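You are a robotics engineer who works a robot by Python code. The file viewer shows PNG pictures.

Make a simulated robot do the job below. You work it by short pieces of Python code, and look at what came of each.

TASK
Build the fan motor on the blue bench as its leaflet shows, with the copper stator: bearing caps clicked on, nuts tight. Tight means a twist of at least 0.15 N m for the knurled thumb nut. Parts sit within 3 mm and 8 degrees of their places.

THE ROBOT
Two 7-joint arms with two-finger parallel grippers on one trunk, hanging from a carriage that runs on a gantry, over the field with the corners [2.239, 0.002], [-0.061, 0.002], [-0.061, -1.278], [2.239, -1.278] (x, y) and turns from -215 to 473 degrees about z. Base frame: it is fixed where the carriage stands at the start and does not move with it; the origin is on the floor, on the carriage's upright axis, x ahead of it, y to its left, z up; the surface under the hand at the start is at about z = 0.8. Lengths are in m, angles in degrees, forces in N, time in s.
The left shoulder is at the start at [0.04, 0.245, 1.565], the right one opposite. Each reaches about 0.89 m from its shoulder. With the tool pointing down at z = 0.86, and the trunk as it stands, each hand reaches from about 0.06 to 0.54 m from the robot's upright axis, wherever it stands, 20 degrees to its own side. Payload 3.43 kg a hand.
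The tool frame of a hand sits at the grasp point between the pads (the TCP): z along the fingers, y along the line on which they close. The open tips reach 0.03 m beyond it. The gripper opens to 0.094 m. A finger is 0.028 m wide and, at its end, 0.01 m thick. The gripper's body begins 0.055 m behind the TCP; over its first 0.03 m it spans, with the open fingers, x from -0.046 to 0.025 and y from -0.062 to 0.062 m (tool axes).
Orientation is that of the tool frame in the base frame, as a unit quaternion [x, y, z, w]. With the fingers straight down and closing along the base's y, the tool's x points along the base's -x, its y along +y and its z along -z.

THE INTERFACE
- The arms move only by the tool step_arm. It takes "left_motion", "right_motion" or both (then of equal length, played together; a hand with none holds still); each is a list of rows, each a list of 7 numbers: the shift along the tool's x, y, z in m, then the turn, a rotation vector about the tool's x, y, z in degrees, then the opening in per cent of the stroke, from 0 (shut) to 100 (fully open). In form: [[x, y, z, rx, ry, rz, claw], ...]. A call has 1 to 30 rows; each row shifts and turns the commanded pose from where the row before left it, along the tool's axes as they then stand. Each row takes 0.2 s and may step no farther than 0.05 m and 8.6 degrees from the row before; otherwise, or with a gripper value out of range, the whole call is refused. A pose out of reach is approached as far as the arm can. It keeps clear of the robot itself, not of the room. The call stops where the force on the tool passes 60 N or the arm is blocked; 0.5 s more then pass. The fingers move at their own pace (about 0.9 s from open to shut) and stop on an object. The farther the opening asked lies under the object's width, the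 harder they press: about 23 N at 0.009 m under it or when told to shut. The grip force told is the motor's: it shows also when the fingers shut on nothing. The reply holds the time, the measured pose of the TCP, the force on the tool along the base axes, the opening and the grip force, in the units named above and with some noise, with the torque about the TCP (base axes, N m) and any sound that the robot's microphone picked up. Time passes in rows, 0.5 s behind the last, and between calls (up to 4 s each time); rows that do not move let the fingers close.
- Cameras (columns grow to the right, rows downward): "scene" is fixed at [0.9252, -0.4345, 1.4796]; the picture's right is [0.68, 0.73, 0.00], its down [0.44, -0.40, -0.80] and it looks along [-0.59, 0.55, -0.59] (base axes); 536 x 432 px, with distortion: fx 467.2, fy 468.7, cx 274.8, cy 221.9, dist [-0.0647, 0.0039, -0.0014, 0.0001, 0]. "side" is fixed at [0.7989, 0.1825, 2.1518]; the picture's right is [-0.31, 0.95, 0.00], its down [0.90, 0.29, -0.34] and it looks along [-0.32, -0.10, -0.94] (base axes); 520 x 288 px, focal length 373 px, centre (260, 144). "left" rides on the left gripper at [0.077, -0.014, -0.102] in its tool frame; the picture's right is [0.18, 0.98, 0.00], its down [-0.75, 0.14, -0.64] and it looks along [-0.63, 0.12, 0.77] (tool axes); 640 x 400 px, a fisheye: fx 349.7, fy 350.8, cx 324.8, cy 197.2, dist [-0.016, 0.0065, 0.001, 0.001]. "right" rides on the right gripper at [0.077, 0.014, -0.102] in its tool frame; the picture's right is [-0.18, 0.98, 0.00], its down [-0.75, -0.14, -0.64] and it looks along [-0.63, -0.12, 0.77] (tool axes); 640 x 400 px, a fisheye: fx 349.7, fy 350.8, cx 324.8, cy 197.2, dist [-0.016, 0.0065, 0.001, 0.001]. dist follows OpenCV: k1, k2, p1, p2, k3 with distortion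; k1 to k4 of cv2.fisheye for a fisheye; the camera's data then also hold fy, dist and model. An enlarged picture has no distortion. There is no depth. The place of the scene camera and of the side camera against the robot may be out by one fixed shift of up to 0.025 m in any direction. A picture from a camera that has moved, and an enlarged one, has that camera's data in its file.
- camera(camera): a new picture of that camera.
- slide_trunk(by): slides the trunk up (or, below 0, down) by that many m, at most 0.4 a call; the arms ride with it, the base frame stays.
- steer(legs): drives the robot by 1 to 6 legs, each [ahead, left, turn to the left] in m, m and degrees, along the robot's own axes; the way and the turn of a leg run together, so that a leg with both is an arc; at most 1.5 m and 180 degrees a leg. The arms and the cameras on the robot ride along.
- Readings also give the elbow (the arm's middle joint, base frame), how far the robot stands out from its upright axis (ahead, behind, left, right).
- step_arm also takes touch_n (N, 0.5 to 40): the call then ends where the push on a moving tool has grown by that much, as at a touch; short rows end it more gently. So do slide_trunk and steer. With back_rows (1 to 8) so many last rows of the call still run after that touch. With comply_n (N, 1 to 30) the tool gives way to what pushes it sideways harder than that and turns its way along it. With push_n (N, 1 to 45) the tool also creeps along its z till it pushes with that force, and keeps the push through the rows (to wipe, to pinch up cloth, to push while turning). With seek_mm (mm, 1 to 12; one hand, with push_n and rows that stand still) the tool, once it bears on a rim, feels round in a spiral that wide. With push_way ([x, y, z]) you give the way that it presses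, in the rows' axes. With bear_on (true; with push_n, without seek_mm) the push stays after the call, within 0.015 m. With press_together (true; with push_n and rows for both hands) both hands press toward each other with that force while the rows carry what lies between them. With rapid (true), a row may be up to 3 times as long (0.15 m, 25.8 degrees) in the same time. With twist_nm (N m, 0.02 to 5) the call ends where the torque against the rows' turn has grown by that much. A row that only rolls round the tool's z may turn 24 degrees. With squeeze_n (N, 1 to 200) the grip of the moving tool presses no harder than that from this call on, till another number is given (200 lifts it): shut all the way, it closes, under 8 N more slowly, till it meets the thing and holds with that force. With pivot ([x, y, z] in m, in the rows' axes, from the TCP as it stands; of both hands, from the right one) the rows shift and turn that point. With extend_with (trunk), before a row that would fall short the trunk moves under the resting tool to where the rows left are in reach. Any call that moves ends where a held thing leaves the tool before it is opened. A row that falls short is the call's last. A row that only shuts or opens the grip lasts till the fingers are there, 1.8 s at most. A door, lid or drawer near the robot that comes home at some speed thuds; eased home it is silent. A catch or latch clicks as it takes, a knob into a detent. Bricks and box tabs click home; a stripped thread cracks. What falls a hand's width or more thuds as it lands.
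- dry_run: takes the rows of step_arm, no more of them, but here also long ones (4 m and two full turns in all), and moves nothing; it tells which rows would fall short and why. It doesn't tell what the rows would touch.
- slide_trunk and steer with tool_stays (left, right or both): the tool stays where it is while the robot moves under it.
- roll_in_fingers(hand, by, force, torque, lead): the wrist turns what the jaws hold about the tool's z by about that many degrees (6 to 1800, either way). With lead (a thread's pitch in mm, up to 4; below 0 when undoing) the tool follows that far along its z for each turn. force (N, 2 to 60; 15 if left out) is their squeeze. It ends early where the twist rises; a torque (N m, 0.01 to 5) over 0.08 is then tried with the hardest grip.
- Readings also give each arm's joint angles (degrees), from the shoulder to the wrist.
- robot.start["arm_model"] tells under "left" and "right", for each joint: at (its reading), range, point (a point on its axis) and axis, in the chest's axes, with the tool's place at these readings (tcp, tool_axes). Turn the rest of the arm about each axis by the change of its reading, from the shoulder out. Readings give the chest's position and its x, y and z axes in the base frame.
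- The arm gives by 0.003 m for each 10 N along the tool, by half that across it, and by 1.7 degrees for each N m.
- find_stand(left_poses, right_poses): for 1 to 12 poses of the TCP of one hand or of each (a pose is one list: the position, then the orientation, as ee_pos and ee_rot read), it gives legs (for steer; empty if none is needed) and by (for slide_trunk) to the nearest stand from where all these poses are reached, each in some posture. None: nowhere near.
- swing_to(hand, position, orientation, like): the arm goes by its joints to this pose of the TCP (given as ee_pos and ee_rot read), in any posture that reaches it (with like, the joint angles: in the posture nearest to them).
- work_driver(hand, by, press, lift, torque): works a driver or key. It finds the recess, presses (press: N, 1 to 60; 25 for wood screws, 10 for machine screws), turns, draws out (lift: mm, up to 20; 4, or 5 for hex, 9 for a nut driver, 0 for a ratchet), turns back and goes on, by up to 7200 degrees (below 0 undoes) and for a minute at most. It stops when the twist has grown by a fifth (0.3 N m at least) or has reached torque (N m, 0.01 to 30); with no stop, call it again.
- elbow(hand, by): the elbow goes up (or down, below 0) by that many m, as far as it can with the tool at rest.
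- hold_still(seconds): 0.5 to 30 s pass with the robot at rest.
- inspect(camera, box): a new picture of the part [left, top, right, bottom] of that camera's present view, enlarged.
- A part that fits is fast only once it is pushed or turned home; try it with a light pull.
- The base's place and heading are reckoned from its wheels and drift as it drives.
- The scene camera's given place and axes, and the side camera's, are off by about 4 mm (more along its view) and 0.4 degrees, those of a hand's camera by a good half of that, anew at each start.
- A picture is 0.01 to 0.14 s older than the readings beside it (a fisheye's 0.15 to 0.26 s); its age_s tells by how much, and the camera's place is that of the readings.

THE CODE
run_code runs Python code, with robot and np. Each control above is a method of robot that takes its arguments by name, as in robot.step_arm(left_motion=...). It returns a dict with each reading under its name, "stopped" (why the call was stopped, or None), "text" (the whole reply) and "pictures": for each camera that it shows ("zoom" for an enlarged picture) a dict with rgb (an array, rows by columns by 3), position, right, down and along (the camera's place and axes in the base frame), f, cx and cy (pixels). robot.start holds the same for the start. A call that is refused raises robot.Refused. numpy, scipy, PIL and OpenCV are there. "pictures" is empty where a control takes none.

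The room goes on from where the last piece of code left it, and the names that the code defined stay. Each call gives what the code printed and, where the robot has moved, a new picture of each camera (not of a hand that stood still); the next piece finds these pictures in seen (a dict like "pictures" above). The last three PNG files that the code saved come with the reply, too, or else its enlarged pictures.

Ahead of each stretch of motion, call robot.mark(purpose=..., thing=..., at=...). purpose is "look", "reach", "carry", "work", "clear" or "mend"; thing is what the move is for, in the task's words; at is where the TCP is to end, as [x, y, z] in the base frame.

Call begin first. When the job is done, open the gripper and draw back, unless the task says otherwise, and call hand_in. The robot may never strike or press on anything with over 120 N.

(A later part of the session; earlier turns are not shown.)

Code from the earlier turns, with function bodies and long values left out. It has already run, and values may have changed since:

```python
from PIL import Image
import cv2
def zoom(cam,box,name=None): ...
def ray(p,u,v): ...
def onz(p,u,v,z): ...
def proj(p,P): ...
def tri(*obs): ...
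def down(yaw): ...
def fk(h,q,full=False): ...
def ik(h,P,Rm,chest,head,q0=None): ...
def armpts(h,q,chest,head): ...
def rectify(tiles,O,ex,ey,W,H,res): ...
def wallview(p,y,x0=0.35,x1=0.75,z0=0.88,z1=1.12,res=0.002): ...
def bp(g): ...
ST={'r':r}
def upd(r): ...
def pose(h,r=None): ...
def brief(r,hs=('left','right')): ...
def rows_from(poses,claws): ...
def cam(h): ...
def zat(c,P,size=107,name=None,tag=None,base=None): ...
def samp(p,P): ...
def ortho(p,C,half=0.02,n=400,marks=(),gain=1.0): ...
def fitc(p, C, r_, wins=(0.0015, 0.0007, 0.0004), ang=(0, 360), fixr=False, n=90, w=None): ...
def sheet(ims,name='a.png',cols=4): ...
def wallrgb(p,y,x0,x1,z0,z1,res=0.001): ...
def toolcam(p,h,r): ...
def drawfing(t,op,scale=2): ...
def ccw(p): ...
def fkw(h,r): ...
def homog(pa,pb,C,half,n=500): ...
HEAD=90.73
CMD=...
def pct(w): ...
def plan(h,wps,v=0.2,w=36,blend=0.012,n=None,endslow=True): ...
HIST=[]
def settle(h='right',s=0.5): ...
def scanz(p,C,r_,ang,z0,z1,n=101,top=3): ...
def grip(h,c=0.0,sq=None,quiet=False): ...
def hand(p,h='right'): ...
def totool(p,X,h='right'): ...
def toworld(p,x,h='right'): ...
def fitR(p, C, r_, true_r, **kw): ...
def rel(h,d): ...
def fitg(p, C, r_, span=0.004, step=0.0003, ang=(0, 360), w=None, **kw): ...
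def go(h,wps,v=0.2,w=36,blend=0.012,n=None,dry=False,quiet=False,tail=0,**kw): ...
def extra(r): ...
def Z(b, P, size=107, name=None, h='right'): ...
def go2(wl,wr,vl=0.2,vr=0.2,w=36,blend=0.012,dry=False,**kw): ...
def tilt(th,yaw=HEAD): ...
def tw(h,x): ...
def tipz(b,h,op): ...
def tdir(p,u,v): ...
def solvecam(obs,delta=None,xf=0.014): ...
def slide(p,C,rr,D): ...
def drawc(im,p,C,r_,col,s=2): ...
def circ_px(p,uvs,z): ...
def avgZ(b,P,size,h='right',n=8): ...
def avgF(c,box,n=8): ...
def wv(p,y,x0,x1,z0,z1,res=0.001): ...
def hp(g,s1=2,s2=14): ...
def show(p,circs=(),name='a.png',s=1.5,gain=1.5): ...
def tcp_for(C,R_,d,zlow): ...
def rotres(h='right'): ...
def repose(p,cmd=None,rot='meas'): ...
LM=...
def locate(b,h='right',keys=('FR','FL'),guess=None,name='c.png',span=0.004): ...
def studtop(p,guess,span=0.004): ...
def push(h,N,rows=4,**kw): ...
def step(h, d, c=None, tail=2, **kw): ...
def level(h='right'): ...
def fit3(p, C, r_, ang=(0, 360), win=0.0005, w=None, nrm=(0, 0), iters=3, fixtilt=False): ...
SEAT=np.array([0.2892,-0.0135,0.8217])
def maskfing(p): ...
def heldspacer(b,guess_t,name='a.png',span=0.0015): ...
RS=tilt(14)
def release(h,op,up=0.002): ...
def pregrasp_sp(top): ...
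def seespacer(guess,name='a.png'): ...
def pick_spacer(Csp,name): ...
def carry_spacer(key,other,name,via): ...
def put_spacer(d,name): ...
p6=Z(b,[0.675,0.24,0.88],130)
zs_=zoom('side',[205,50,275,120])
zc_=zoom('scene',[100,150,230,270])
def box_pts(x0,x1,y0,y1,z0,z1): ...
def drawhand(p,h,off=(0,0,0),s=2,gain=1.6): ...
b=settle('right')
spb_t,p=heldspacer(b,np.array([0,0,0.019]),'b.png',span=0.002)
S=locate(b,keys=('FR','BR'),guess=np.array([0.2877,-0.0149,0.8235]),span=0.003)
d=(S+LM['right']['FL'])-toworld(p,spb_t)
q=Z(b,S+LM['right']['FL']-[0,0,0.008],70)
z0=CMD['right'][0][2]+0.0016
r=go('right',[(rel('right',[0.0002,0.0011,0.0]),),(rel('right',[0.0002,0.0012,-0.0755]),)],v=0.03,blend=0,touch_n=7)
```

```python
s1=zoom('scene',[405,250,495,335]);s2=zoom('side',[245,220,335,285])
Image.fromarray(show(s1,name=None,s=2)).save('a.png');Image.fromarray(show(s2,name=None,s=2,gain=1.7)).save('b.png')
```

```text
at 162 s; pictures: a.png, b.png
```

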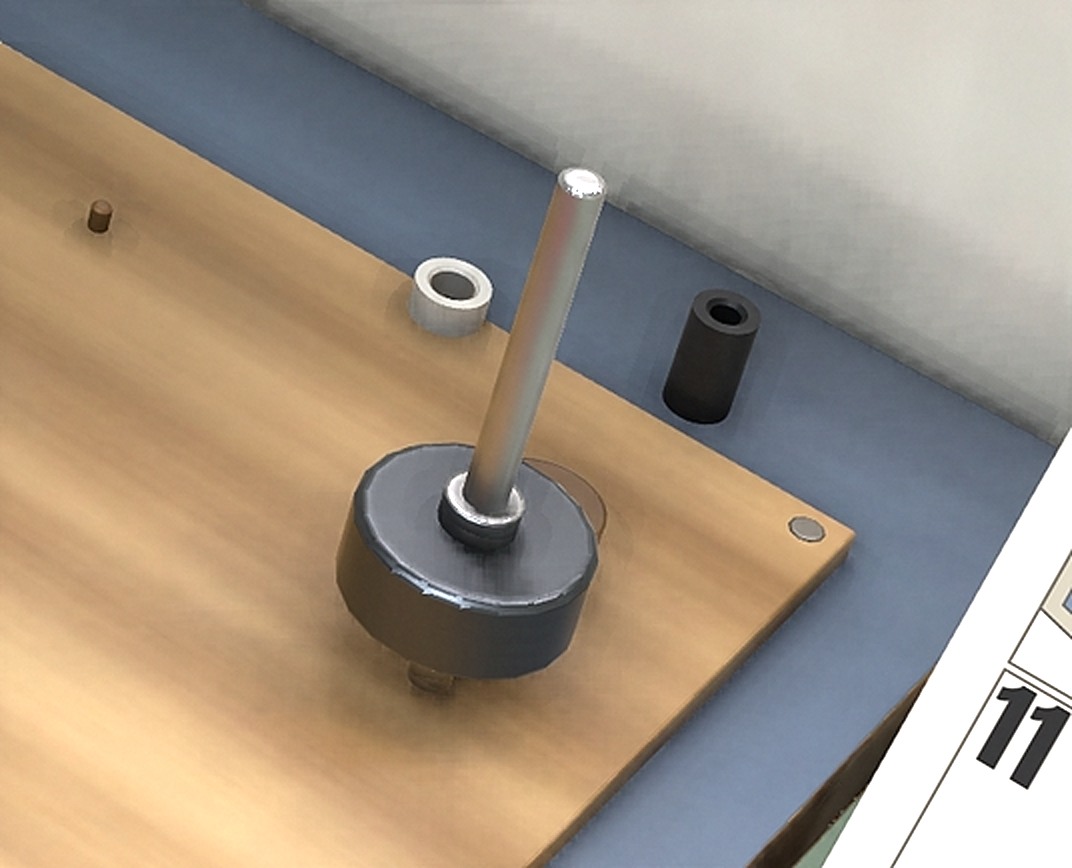

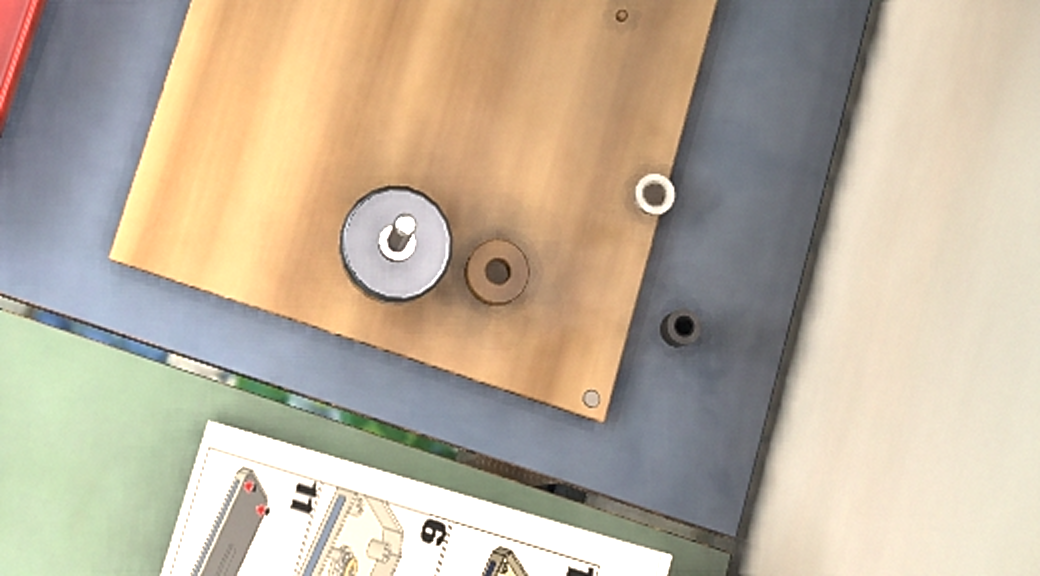

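```python
sp4=np.array([0.6882,0.3166,0.824])
def shifted(p,u,v,X):
    o,d=ray(p,u,v);q=dict(p);w_=X-o;q['position']=o+(w_-d*(w_@d));q.pop('_f',None);print('shift',(q['position']-o)*1000);return q
s1c=shifted(s1,726/2,312/2,sp4);s2c=shifted(s2,684/2,326/2,sp4)
print('shaft top',tri((s1c,582/2,181/2),(s2c,406/2,223/2)),tri((s1c,582/2,181/2),(s2c,406/2,223/2),(p6,250,367)))
print('collar top',tri((s1c,484/2,500/2),(s2c,398/2,242/2)),tri((s1c,484/2,500/2),(p6,329,208)))
print('body top',tri((s1c,476/2,523/2),(s2c,396/2,243/2)))
print('foot',tri((s1c,430/2,682/2),(p6,369,130)))
print('sleeve',tri((s1c,453/2,283/2),(s2c,655/2,194/2)))
print('leaflet corner',onz(s2c,209/2,421/2,0.803),onz(s2c,670/2,551/2,1.1))
Cb=tri((s1c,476/2,523/2),(s2c,396/2,243/2))[0];print(fitg(s2c,Cb,0.0215,span=0.002))
```

```text
shift [-5.2065 -3.6189 -2.3335]
shift [ 6.3634 -1.8865 -0.7547]
shaft top (array([0.6942, 0.2016, 0.9339]), [0.0002, 0.0002]) (array([0.6938, 0.2023, 0.9341]), [0.0006, 0.0009, 0.0013])
collar top (array([0.6944, 0.2021, 0.8554]), [0.0004, 0.0004]) (array([0.6938, 0.2027, 0.856 ]), [0.0009, 0.0009])
body top (array([0.6945, 0.2016, 0.8498]), [0.0005, 0.0005])
foot (array([0.6944, 0.2026, 0.8093]), [0.0021, 0.0021])
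sleeve (array([0.6429, 0.2934, 0.8154]), [0.0002, 0.0002])
leaflet corner [0.7769 0.1531 0.803 ] [0.7759 0.3014 1.1   ]
(array([0.6953, 0.2004, 0.8498]), np.float64(0.021023953905836425), 0.10662711876337043, 0.6111111111111112)
at 162 s; pictures: none, as the robot has not moved
```

```python
robot.mark(purpose='clear',thing='third spacer',at=list(rel('right',[0,0,0.08])))
go('right',[(rel('right',[0.0002,0.0003,-0.001]),)],n=1,quiet=True);print(ST['r']['right_wrist_force'])
grip('right',pct(0.022),quiet=True)
RS0=RS;RS4=tilt(14,HEAD-30)
pre=sp4-RS4.apply([0,0,0.020])+[-0.003,-0.006,0.032]
p0=CMD['right'][0]
wp=[(p0+[0,0,0.075],),(p0+[0.02,0.02,0.092],),([0.50,0.19,0.955],tilt(14,HEAD-20)),([0.63,0.285,0.945],RS4,pct(0.028)),(pre+[-0.008,-0.002,0.045],),(pre,)]
go('right',wp,v=0.22,dry=True)
robot.mark(purpose='reach',thing='fourth spacer',at=list(pre))
go('right',wp,v=0.22,blend=0.01)
Csp=seespacer(sp4)
b=HIST[-1]['b'];p5=Z(b,[0.643,0.2934,0.812],70,'b.png')
```

```text
[1.6, 1.9, 4.0]
18 every row is in reach
t=167.8 right   cmd [0.6828 0.3064 0.8754] read-cmd [-0.9  2.5 -0.6] rot [-0.1  0.1  0.1] F [0.5, -0.1, -0.4] open 0.0275 0.2
 settle#46 tcp [0.6817 0.3088 0.875 ] F [-0.42, 0.19, -0.1] cam in tool(read) [  79.5528   14.5976 -102.5234] (cmd) [  77.9046   16.5248 -101.9699]
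 top [0.6877 0.3146 0.8255] 13.07 0.022 0.97
at 168 s; pictures: scene, right, side, a.png, b.png
```

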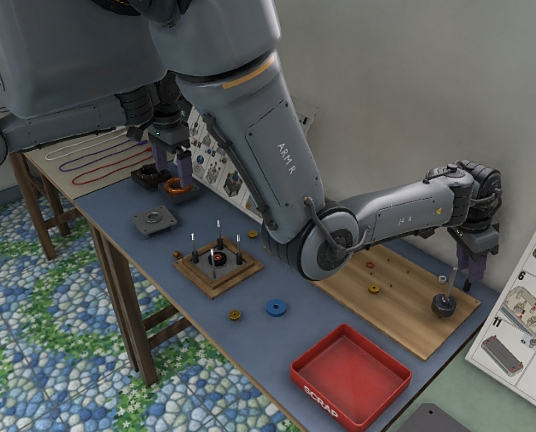

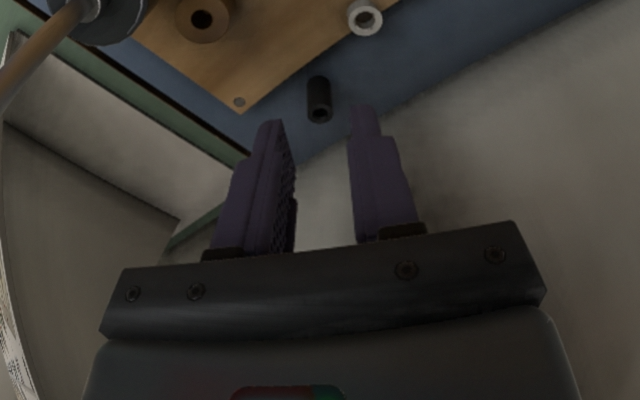

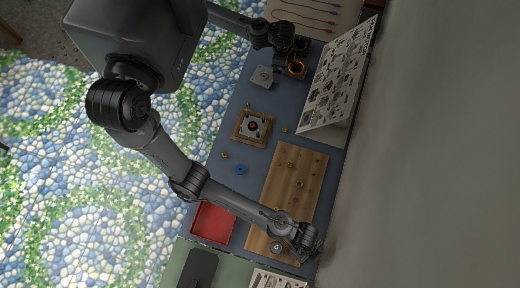

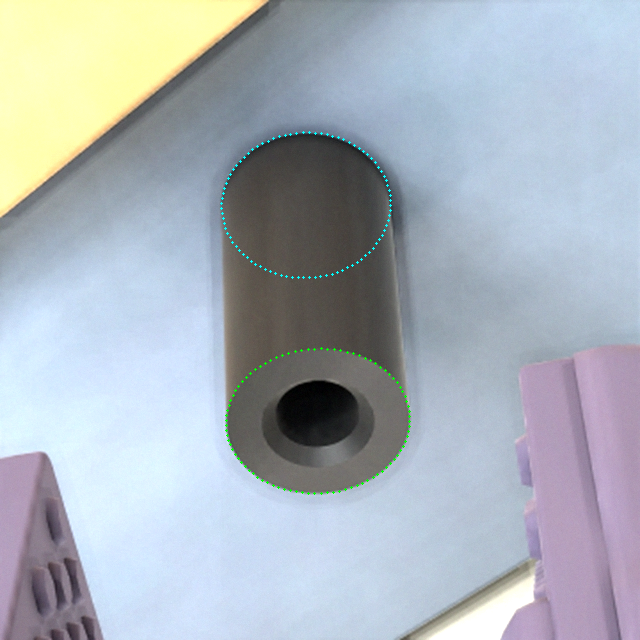

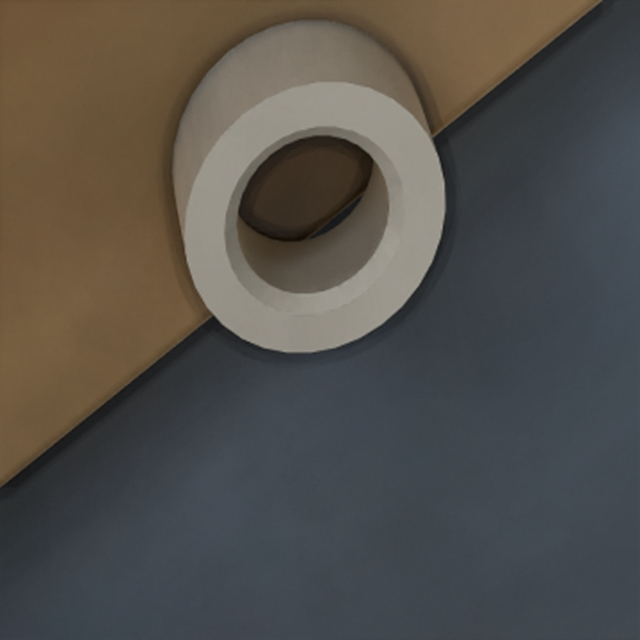

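```python
Csl,rr,e,sh=fitg(p5,[0.643,0.2934,0.8165],0.0075,span=0.004);print('sleeve',Csl,rr*2000,e,sh,scanz(p5,Csl,rr,(250,320),0.80,0.813))
RS=RS4;pick_spacer(Csp,'fourth spacer');RS=RS0
stud=SEAT+LM['right']['FR'];hov=stud+[0,0,0.025+0.016]-RS.apply([0,0,0.020])
robot.mark(purpose='carry',thing='fourth spacer on to the front right stud',at=list(hov))
p0=CMD['right'][0]
go('right',[(p0+[-0.003,-0.005,0.035],),(p0+[-0.012,-0.009,0.08],),([0.62,0.28,0.95],),([0.48,0.16,0.957],tilt(14,HEAD-15)),([0.335,-0.035,hov[2]+0.004],RS),(hov,)],v=0.22,blend=0.01)
b=settle('right')
spb_t,p=heldspacer(b,np.array([0,0,0.019]),'b.png',span=0.002)
S=locate(b,keys=('FR','FL'),guess=SEAT,span=0.003)
d=(S+LM['right']['FR'])-toworld(p,spb_t);print('to stud tip',d*1000)
```

```text
sleeve [0.6428 0.2919 0.8165] 14.915918613231309 0.012858096977270105 0.9777777777777777 [(np.float64(0.8084), 15.3), (np.float64(0.8072), 2.5), (np.float64(0.8109), 0.7)]
F [0.1, -0.3, -0.2]
0.0121 12.1
t=174.5 right   cmd [ 0.3219 -0.051   0.9502] read-cmd [ 0.  -0.5 -2.1] rot [0.  0.1 0.3] F [0.2, -0.6, 0.5] open 0.0122 12.0
 settle#47 tcp [ 0.3218 -0.0511  0.9483] F [-0.12, 0.07, -0.2] cam in tool(read) [  78.1832   15.0307 -103.8557] (cmd) [  78.9076   14.4784 -102.0447]
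 spacer top tool [-1.3635  0.0309 20.8136] 12.74 0.017 1.0 bottom-top [  0.1572   0.0777 -25.    ] 1.0
 seat by studs [ 0.2889 -0.0133  0.8242] res [(0.08, 0.94), (0.08, 0.96)]
to stud tip [ -0.3294  -1.4248 -13.0607]
at 175 s; pictures: scene, right, side, b.png, c.png
```

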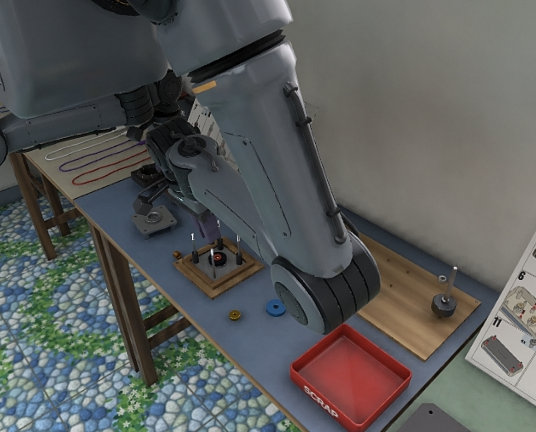

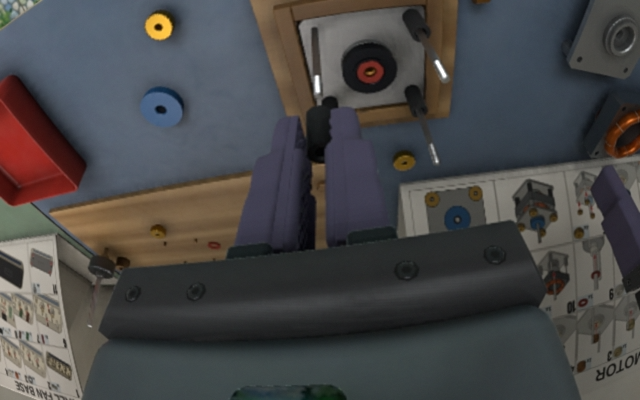

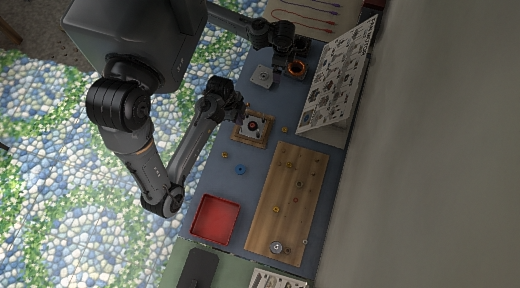

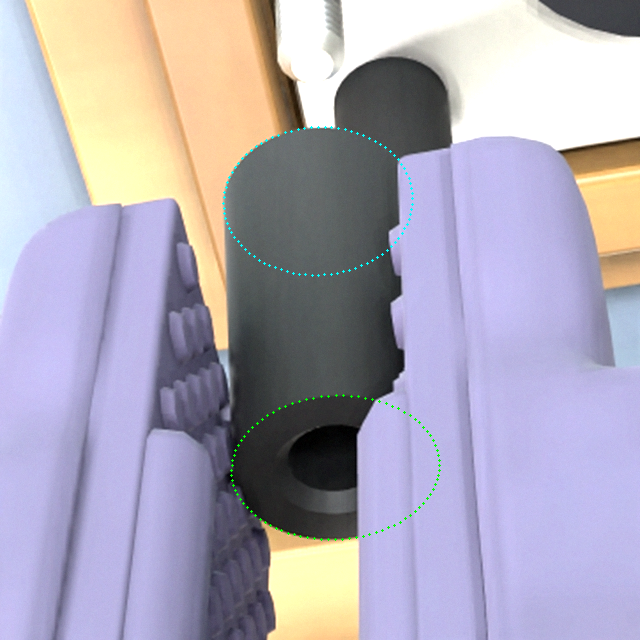

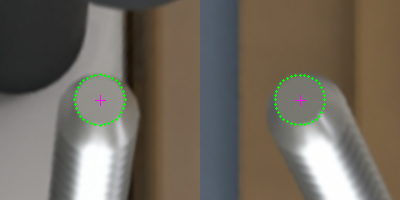

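```python
d2=d+[0,0.0007,0]
def put_spacer(d,name):
    robot.mark(purpose='carry',thing=name,at=list(rel('right',d+[0,0,-0.076])))
    go('right',[(rel('right',d+[0,0,0.004]),)],v=0.05,quiet=True)
    z0=CMD['right'][0][2]
    r=go('right',[(rel('right',[0,0,-0.004-0.0775]),)],v=0.03,touch_n=8)
    dep=z0-0.004-CMD['right'][0][2]-max(r['right_wrist_force'][2],0)/2500;print('depth past the tip',dep)
    return dep>0.072
ok=put_spacer(d+[0,0.0004,0],'fourth spacer down the front right stud')
if ok:
    robot.mark(purpose='clear',thing='fourth spacer',at=list(rel('right',[0,0,0.08])))
    release('right',0.022,0.0005)
    p0=CMD['right'][0];pre=np.array([0.6943,0.2015,0.982])
    wp=[(p0+[0,0,0.075],),(p0+[0.03,0.02,0.098],),([0.60,0.17,0.985],down(HEAD),pct(0.036)),(pre,)]
    go('right',wp,v=0.22,dry=True)
```

```text
t=179.9 right   cmd [ 0.3216 -0.052   0.8596] read-cmd [0.1 0.1 0.4] rot [0.1 0.1 0.2] F [1.9, 0.3, 0.7] open 0.0122 11.0
depth past the tip 0.07722000000000001
15 right hand would fall short: row 10, 11, 12, 13, 14, 15 (row 10: the arm would meet the robot's body; short by 0.02 m and 1.0 degrees; another posture of the arm reaches the last pose; with extend_with the robot looks for a place from which the rows are in reach)
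at 181 s; pictures: scene, right, side
```

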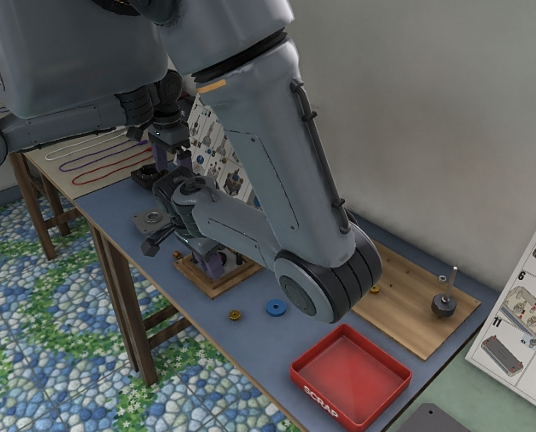

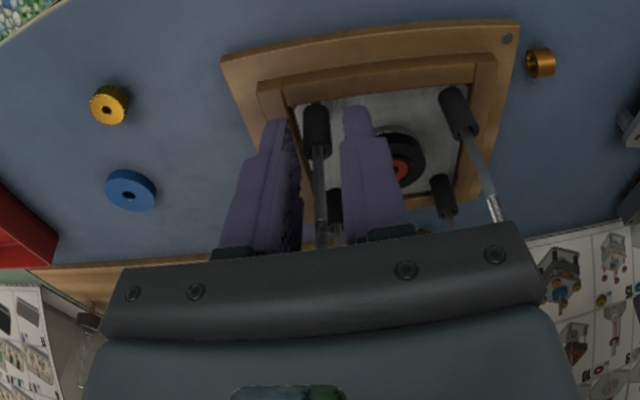

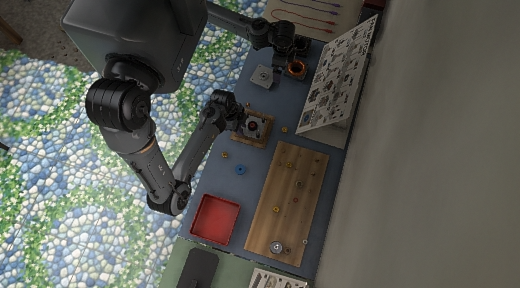

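```python
ch=np.array(ST['r']['chest position'])
for zc in (1.47,1.49,1.505):
    c_=np.array([ch[0],ch[1],zc]);print(zc)
    for nm,h,P_,R_ in (('rotor pre','right',[0.694,0.2,0.982],down(HEAD)),('rotor over jig','right',[0.29,-0.013,1.01],down(HEAD)),('sleeve','right',[0.643,0.292,0.84],down(HEAD)),('sleeve t','right',[0.643,0.29,0.84],tilt(8)),('washer2','right',[0.51,0.22,0.838],down(HEAD)),('stator','left',[-0.02,0.1,0.84],down(HEAD)),('stator over','left',[0.29,-0.013,1.0],down(HEAD))):
        q,e=ik(h,P_,R_.as_matrix(),c_,HEAD,[0,5,-30 if P_[0]<0.4 and P_[0]>0.2 else 10,97,5,-88,20]);print('  ',nm,q.round(0),round(e,1))
```

```text
1.47
   rotor pre [   5.   -0.   22.   96.  -10. -101.  -11.] 0.0
   rotor over jig [  -3.    9.  -58.  115.    8. -106.   51.] 0.0
   sleeve [ 23.   6.   7.  48.  -9. -72.   0.] 0.0
   sleeve t [ 17.   6.   8.  57. -11. -66.   1.] 0.0
   washer2 [  8.  -0.  -7.  69.  -3. -77.  10.] 0.0
   stator [-10.   0.  16.  88. -16. -78.  -0.] 0.0
   stator over [  -9.   14.  -51.  120.    8. -103.   45.] 0.0
1.49
   rotor pre [  5.   0.  22.  93. -12. -98. -10.] 0.0
   rotor over jig [  -3.    9.  -59.  112.    9. -103.   50.] 0.0
   sleeve [ 26.   6.   6.  40.  -8. -67.  -1.] 0.0
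   sleeve t [ 19.   6.   7.  51. -10. -62.   1.] 0.0
   washer2 [ 10.  -0.  -7.  64.  -3. -73.  10.] 0.0
   stator [ -9.   2.  15.  84. -16. -75.   1.] 0.0
   stator over [  -9.   15.  -51.  117.    9. -100.   44.] 0.0
1.505
   rotor pre [  5.   1.  22.  91. -13. -95.  -9.] 0.0
   rotor over jig [  -3.    9.  -59.  110.   11. -100.   49.] 0.0
   sleeve [ 29.   6.   5.  33.  -7. -62.  -2.] 0.0
   sleeve t [ 21.   6.   6.  45.  -9. -58.   1.] 0.0
   washer2 [ 11.  -1.  -7.  60.  -2. -70.  10.] 0.0
   stator [ -8.   3.  14.  81. -16. -72.   2.] 0.0
   stator over [-10.  15. -52. 115.  10. -98.  43.] 0.0
at 181 s; pictures: none, as the robot has not moved
```

```python
robot.mark(purpose='clear',thing='fourth spacer',at=list(rel('right',[0,0,0.065])))
r=upd(robot.slide_trunk(by=0.065));brief(r)
for h in CMD: CMD[h][0]=CMD[h][0]+[0,0,0.065]
p0=CMD['right'][0];pre=np.array([0.6943,0.2015,0.982])
wp=[(p0+[0,0,0.012],),(p0+[0.03,0.02,0.033],),([0.60,0.17,0.985],down(HEAD),pct(0.036)),(pre,)]
go('right',wp,v=0.22,dry=True)
```

```text
t=182.6 stopped=None
 left pos [0.076, 0.0311, 1.0062] rot [0.712, -0.702, -0.001, 0.0] F [-0.9, 0.5, -0.5] T [0.01, 0.03, -0.01] open 0.0919 grip 0.1 q [-25.9, 6.7, -8.1, 123.8, 18.8, -97.5, -8.4]
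 right pos [0.321, -0.0532, 0.9233] rot [0.707, -0.696, -0.088, -0.085] F [0.3, 0.4, -0.8] T [0.02, 0.0, -0.01] open 0.0222 grip 0.1 q [13.4, 23.9, -88.4, 105.8, 0.8, -81.8, 87.6]
13 every row is in reach
at 183 s; pictures: scene, right, left, side
```

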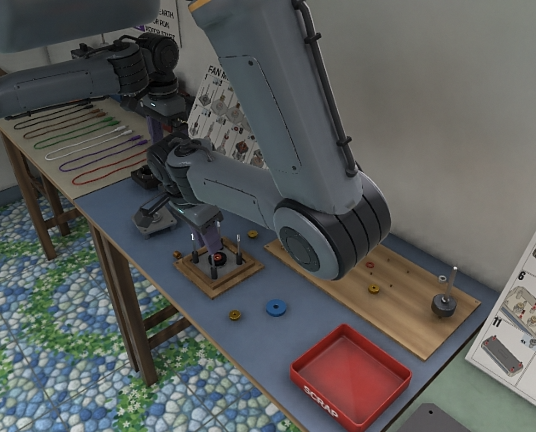

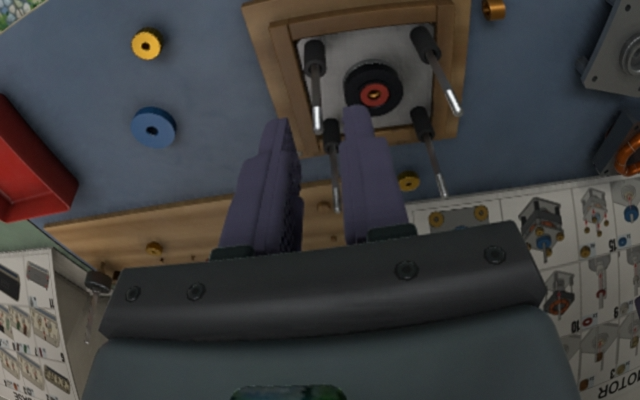

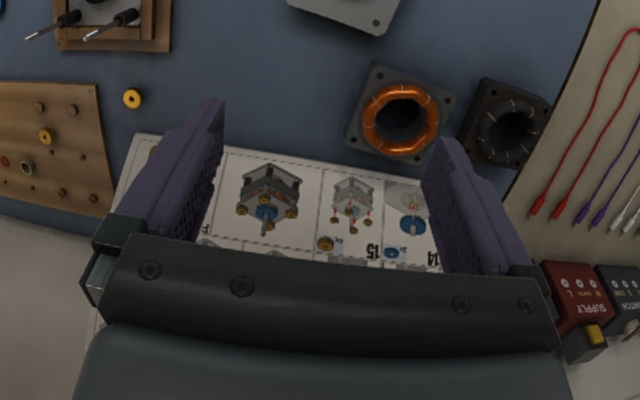

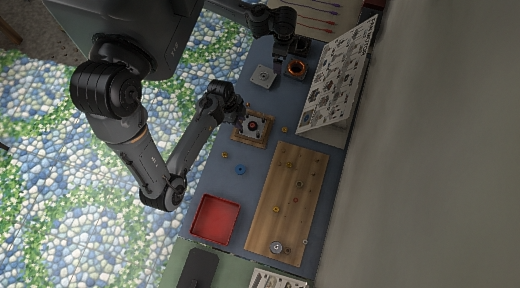

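```python
robot.mark(purpose='reach',thing='rotor',at=list(pre))
go('right',wp,v=0.22,blend=0.012)
b=settle('right');print(rotres())
q1=Z(b,[0.6943,0.2018,0.89],130)
Ct=fitg(q1,[0.6943,0.2018,0.934],0.0032,span=0.004,step=0.0002);print('shaft top',Ct)
Cbd=fitg(q1,[0.6943,0.2018,0.850],0.0203,span=0.004);print('body',Cbd)
show(q1,[Ct[:2],Cbd[:2]],gain=1.4,s=2);
```

```text
t=185.5 right   cmd [0.6943 0.2015 0.982 ] read-cmd [-0.7  0.4 -0.1] rot [0.2 0.1 0.2] F [0.5, -1.1, -1.4] open 0.0364 0.0
 settle#48 tcp [0.6932 0.2018 0.982 ] F [0.01, 0.02, -0.26] cam in tool(read) [  78.3103   14.1237 -102.745 ] (cmd) [  78.6152   15.0028 -102.3   ]
(array([0.32, 0.  , 0.16]), array([0.27, 0.02, 0.11]))
shaft top (array([0.6942, 0.2017, 0.934 ]), np.float64(0.0033056487895077482), 0.0978410121415872, 0.6666666666666666)
body (array([0.6963, 0.2021, 0.85  ]), np.float64(0.020248746614096272), 0.12767646358330215, 0.6)
at 186 s; pictures: scene, right, side, a.png
```

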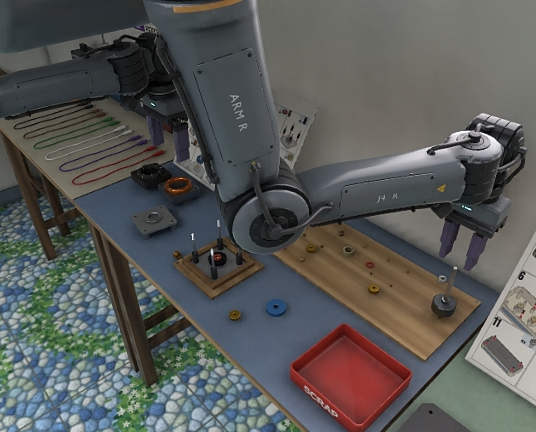

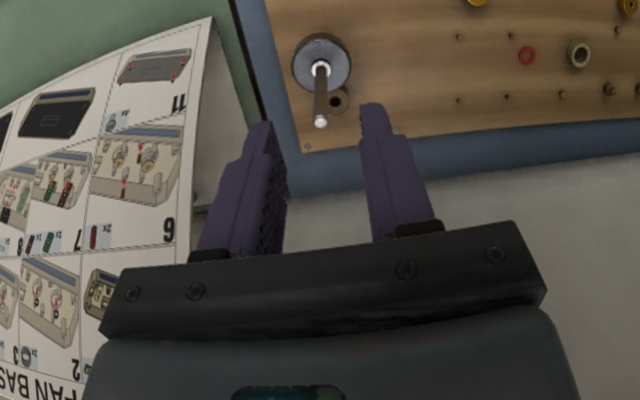

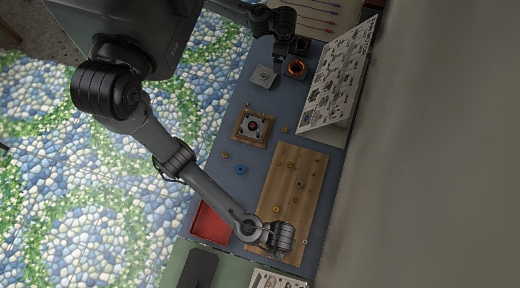

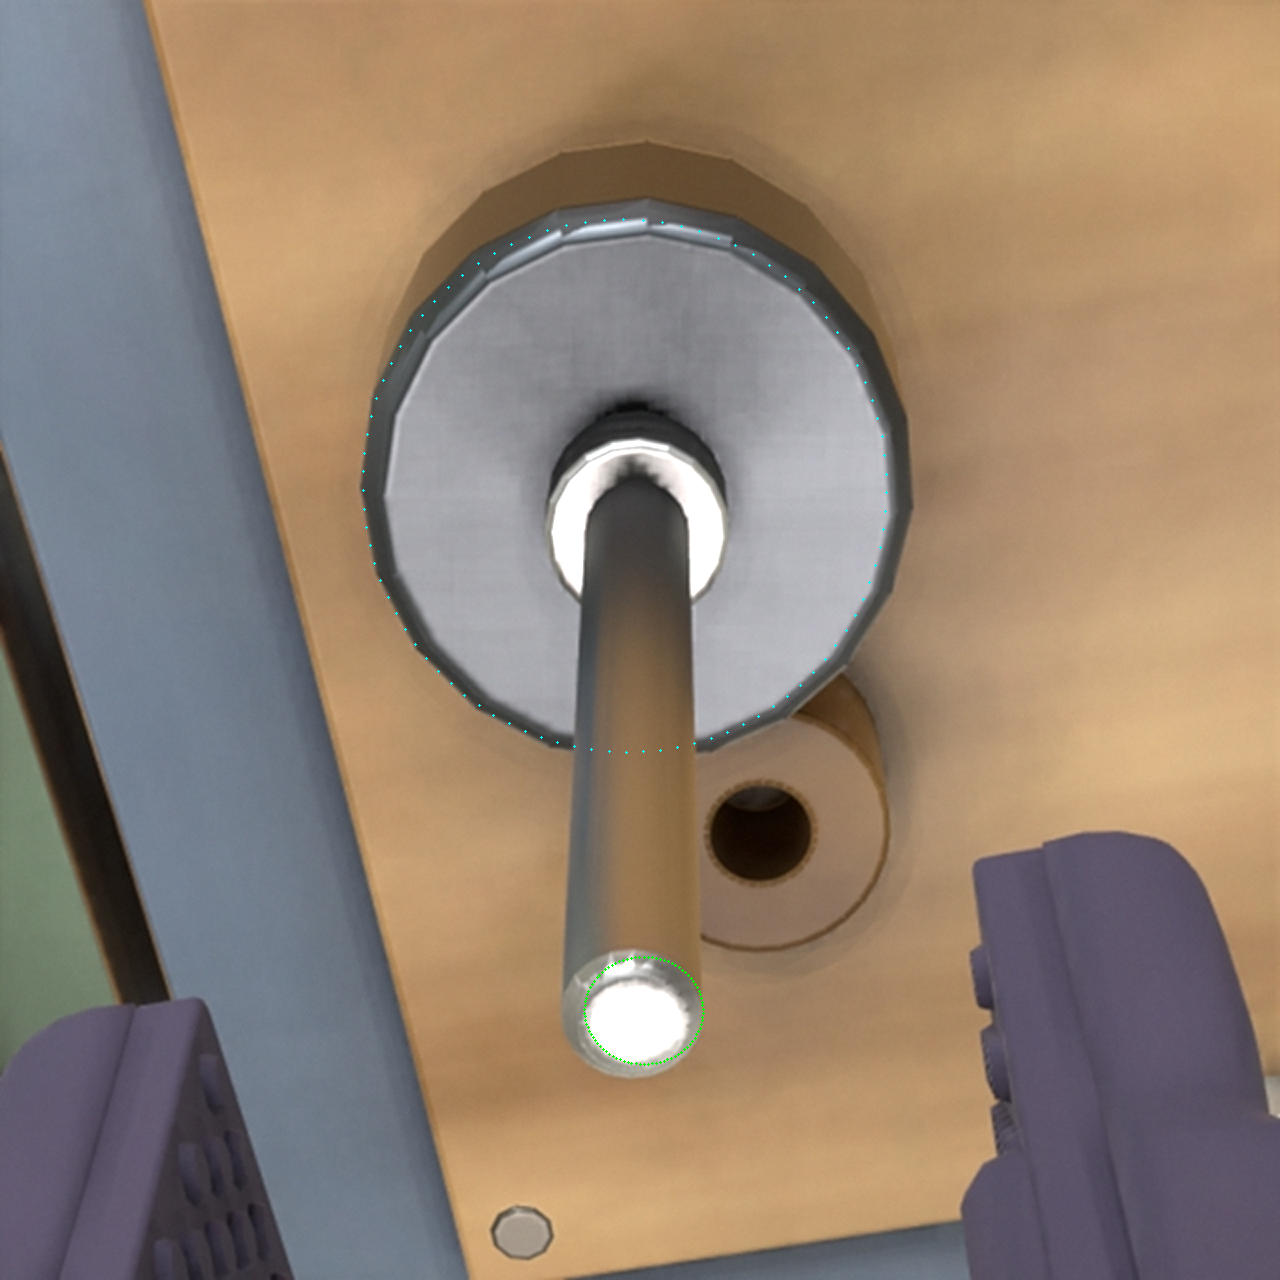

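```python
C0,r0=circ_px(q1,np.array([(385,497),(430,340),(565,248),(650,235),(802,290),(890,505),(832,660),(425,648),(480,703)])/2,0.850)
Cb1=fitc(q1,C0,r0,wins=(0.0005,0.0003),w=(-1,-1,-1),ang=(115,425));print('body face',Cb1)
print('tip',onz(q1,636/2,1021/2,0.934))
q2=Z(b,[0.51,0.22,0.81],80);q3=Z(b,[0.45,0.215,0.815],80)
level()
go('right',[([0.6948,0.2018,0.915],down(HEAD),pct(0.026))],v=0.09)
b=settle('right');print(rotres())
q4=Z(b,[0.6948,0.2018,0.86],130);maskfing(q4)
Cb2=fitg(q4,Cb1[0],Cb1[1],span=0.002,w=(-1,-1,-1),ang=(150,390));print('body face',Cb2)
show(q4,[Cb2[:2],(tw('right',[0,0,0.03]),0.004),(tw('right',[0,0,0.0]),0.004)],gain=1.4);
```

```text
body face (array([0.6953, 0.2026, 0.85  ]), np.float64(0.01936275657571328), 0.056619351258004394, 0.9333333333333333)
tip [0.6947 0.2023 0.934 ]
t=188.0 right   cmd [0.6948 0.2018 0.915 ] read-cmd [-1.  -0.1 -1.1] rot [-0.5 -0.   0.1] F [0.7, 0.3, 0.0] open 0.0309 0.0
 settle#49 tcp [0.6939 0.2018 0.9138] F [0.01, -0.08, 0.42] cam in tool(read) [  78.2794   14.6024 -103.1386] (cmd) [  77.4102   15.3875 -102.6   ]
(array([-0.49, -0.  ,  0.08]), array([-0.51,  0.05,  0.15]))
body face (array([0.6949, 0.2028, 0.85  ]), np.float64(0.019566192081478695), 0.11252210248045152, 0.5822784810126582)
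at 189 s; pictures: scene, right, side, a.png
```

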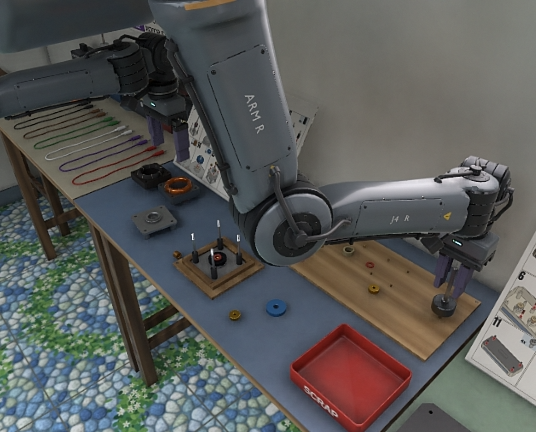

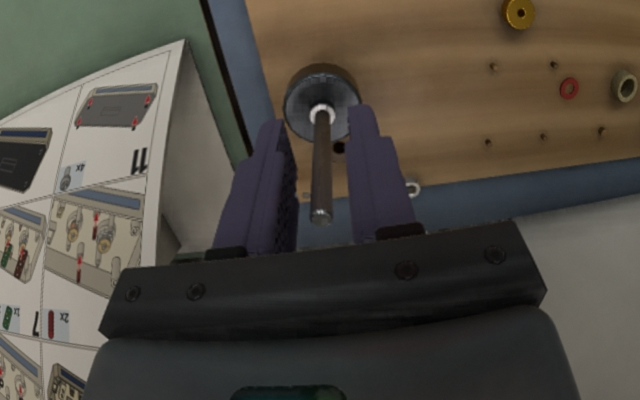

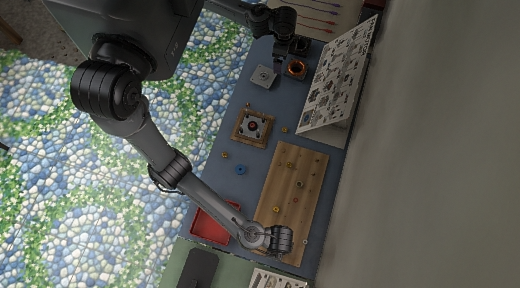

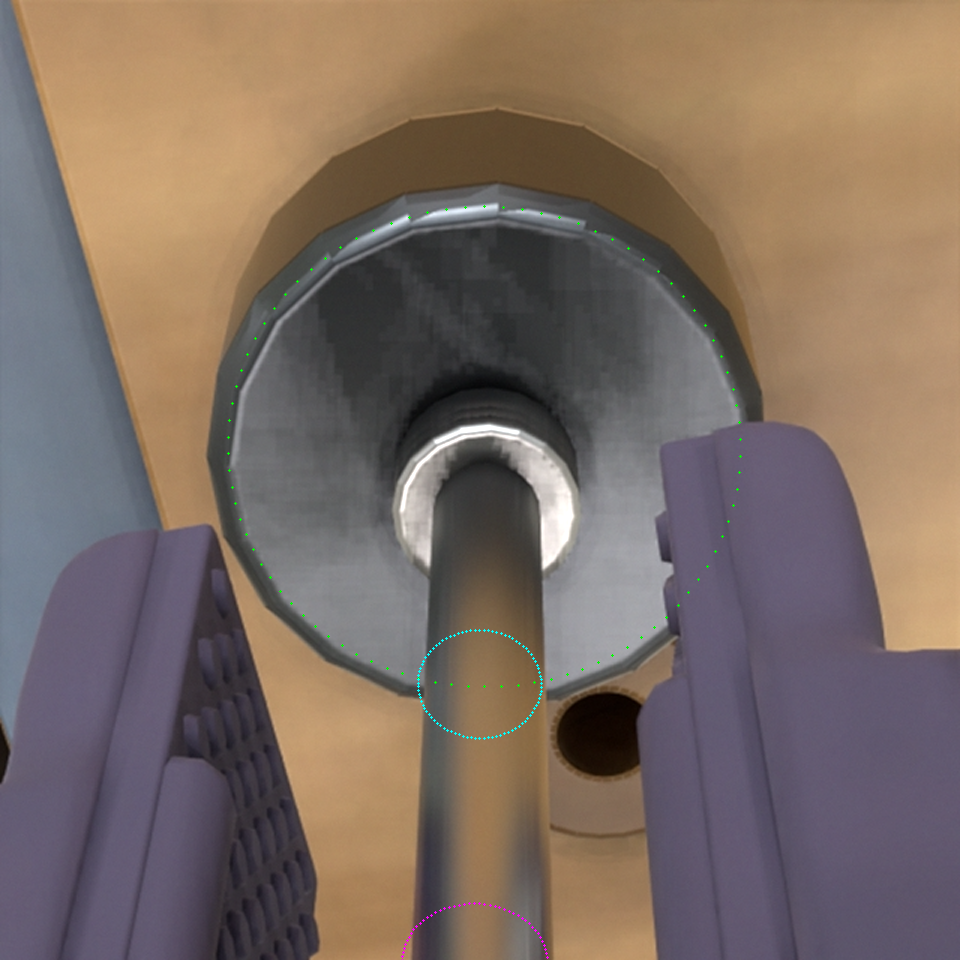

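```python
C0,r0=circ_px(q4,np.array([(229,468),(238,392),(277,317),(334,264),(412,230),(498,222),(585,232),(660,270),(716,334),(745,420),(246,545),(290,606),(620,661)])/1.5,0.850);print(C0,r0*2000)
Cr0=fitc(q4,C0,r0-0.00015,wins=(0.0003,0.0002),ang=(115,425));print(Cr0,'vs first view',Cb1[:2])
grip('right',0,200,quiet=True);print(ST['r']['right_opening'],ST['r']['right_grasp_force'])
b=settle('right');print(rotres())
q5=Z(b,[0.6948,0.2018,0.86],130);maskfing(q5)
Cr1=fitc(q5,Cr0[0],Cr0[1],wins=(0.0005,0.0002),ang=(150,390));print(Cr1)
show(q5,[Cr1[:2]],gain=1.4);
```

```text
[0.6947 0.2037 0.85  ] 39.560118357841716
(array([0.6949, 0.2036, 0.85  ]), np.float64(0.019465829853992683), 0.08265436501496415, 0.7105263157894737) vs first view (array([0.6953, 0.2026, 0.85  ]), np.float64(0.01936275657571328))
0.0079 23.0
 settle#50 tcp [0.6939 0.2018 0.9138] F [-0.13, -0.07, 0.4] cam in tool(read) [  78.3793   14.6038 -103.1377] (cmd) [  77.5102   15.3888 -102.6   ]
(array([-0.49, -0.  ,  0.08]), array([-0.5 ,  0.07,  0.15]))
(array([0.6949, 0.2039, 0.85  ]), np.float64(0.019518692621452588), 0.06199108885581936, 0.8354430379746836)
at 190 s; pictures: scene, right, side, a.png
```

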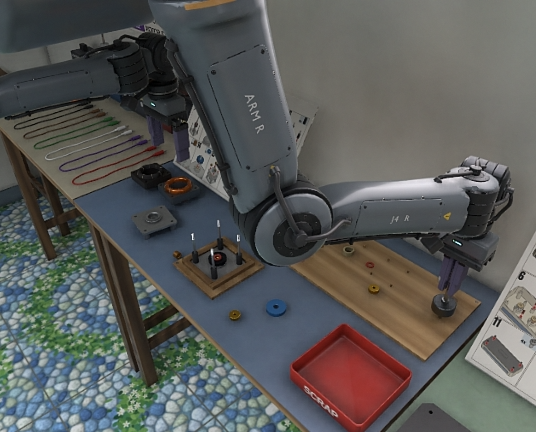

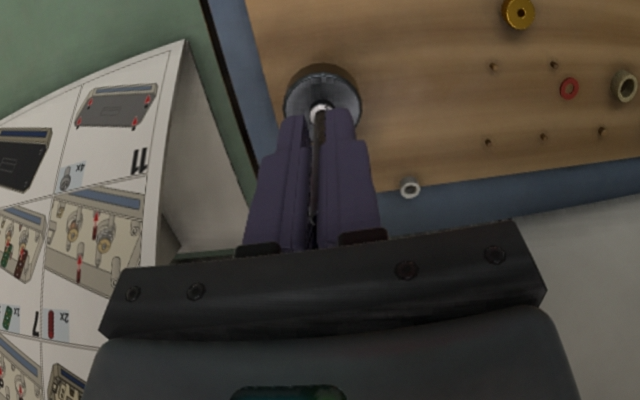

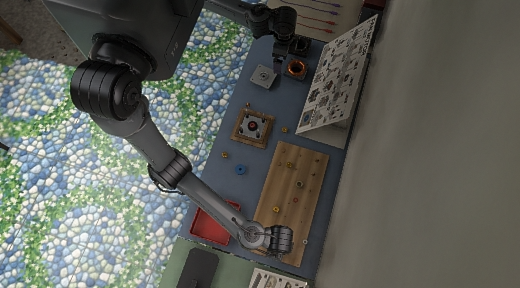

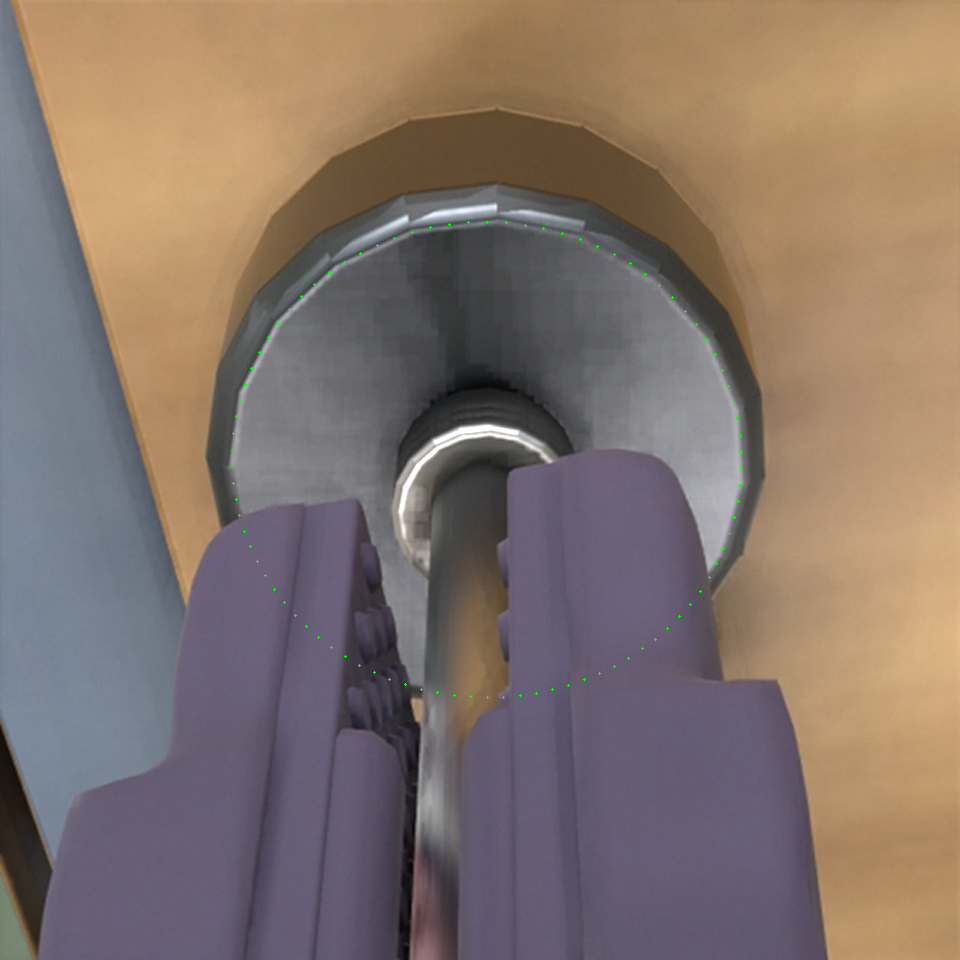

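```python
rot_face=totool(q5,[0.6949,0.2031,0.8512]);rot_foot=totool(q5,[0.6949,0.2031,0.8512-0.0415]);rot_axis=hand(q5)[1].inv().apply([0,0,1]);print(rot_face*1000,rot_foot*1000,rot_axis)
T=SEAT+[0,0,0.016]-rot_foot*[0,0,-1]-[0,-rot_foot[0],0]
T=np.array([SEAT[0],SEAT[1],SEAT[2]+0.016])-hand(q5)[1].apply(rot_foot);print(T)
p0=CMD['right'][0]
wp=[(p0+[0,0,0.04],),(p0+[-0.04,-0.02,0.085],),([T[0]+0.07,T[1]+0.035,1.018],),([T[0],T[1],1.018],),(T+[0,0,0.03],),(T,)]
go('right',wp,v=0.16,blend=0.008,dry=True)
robot.mark(purpose='carry',thing='rotor into the lower bearing',at=list(T))
go('right',wp,v=0.16,blend=0.008)
b=settle('right');print(rotres())
q6=Z(b,tw('right',rot_face),130);maskfing(q6)
Cr2=fitg(q6,toworld(q6,totool(q5,Cr1[0])),Cr1[1],span=0.001,step=0.0002,wins=(0.0003,0.0002),ang=(150,390));print(Cr2,(totool(q6,Cr2[0])-totool(q5,Cr1[0]))*1000)
show(q6,[Cr2[:2]],gain=1.4);
S=locate(b,keys=('FR','FL'),guess=SEAT,span=0.004)
```

```text
[-1.8473 -0.1651 63.7864] [ -2.2044  -0.1949 105.2848] [ 0.0086  0.0007 -1.    ]
[ 0.2891 -0.0148  0.943 ]
21 every row is in reach
t=194.7 right   cmd [ 0.2891 -0.0148  0.943 ] read-cmd [-1.   0.8 -0.2] rot [-0.5 -0.   0.1] F [0.5, 0.8, -3.2] open 0.0079 23.2
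 settle#51 tcp [ 0.2882 -0.0141  0.943 ] F [-0.34, -0.18, -3.01] cam in tool(read) [  76.2248   14.2305 -101.4823] (cmd) [  74.813    15.1544 -102.    ]
(array([-0.4 , -0.08,  0.08]), array([-0.53, -0.05,  0.06]))
(array([ 0.2894, -0.0131,  0.878 ]), np.float64(0.019369850698070866), 0.09961192216877135, 0.7088607594936709) [ 0.3976 -0.0957  0.0033]
 seat by studs [ 0.2904 -0.0142  0.8239] res [(0.0, 1.0), (0.0, 1.0)]
at 195 s; pictures: scene, right, side, a.png, c.png
```

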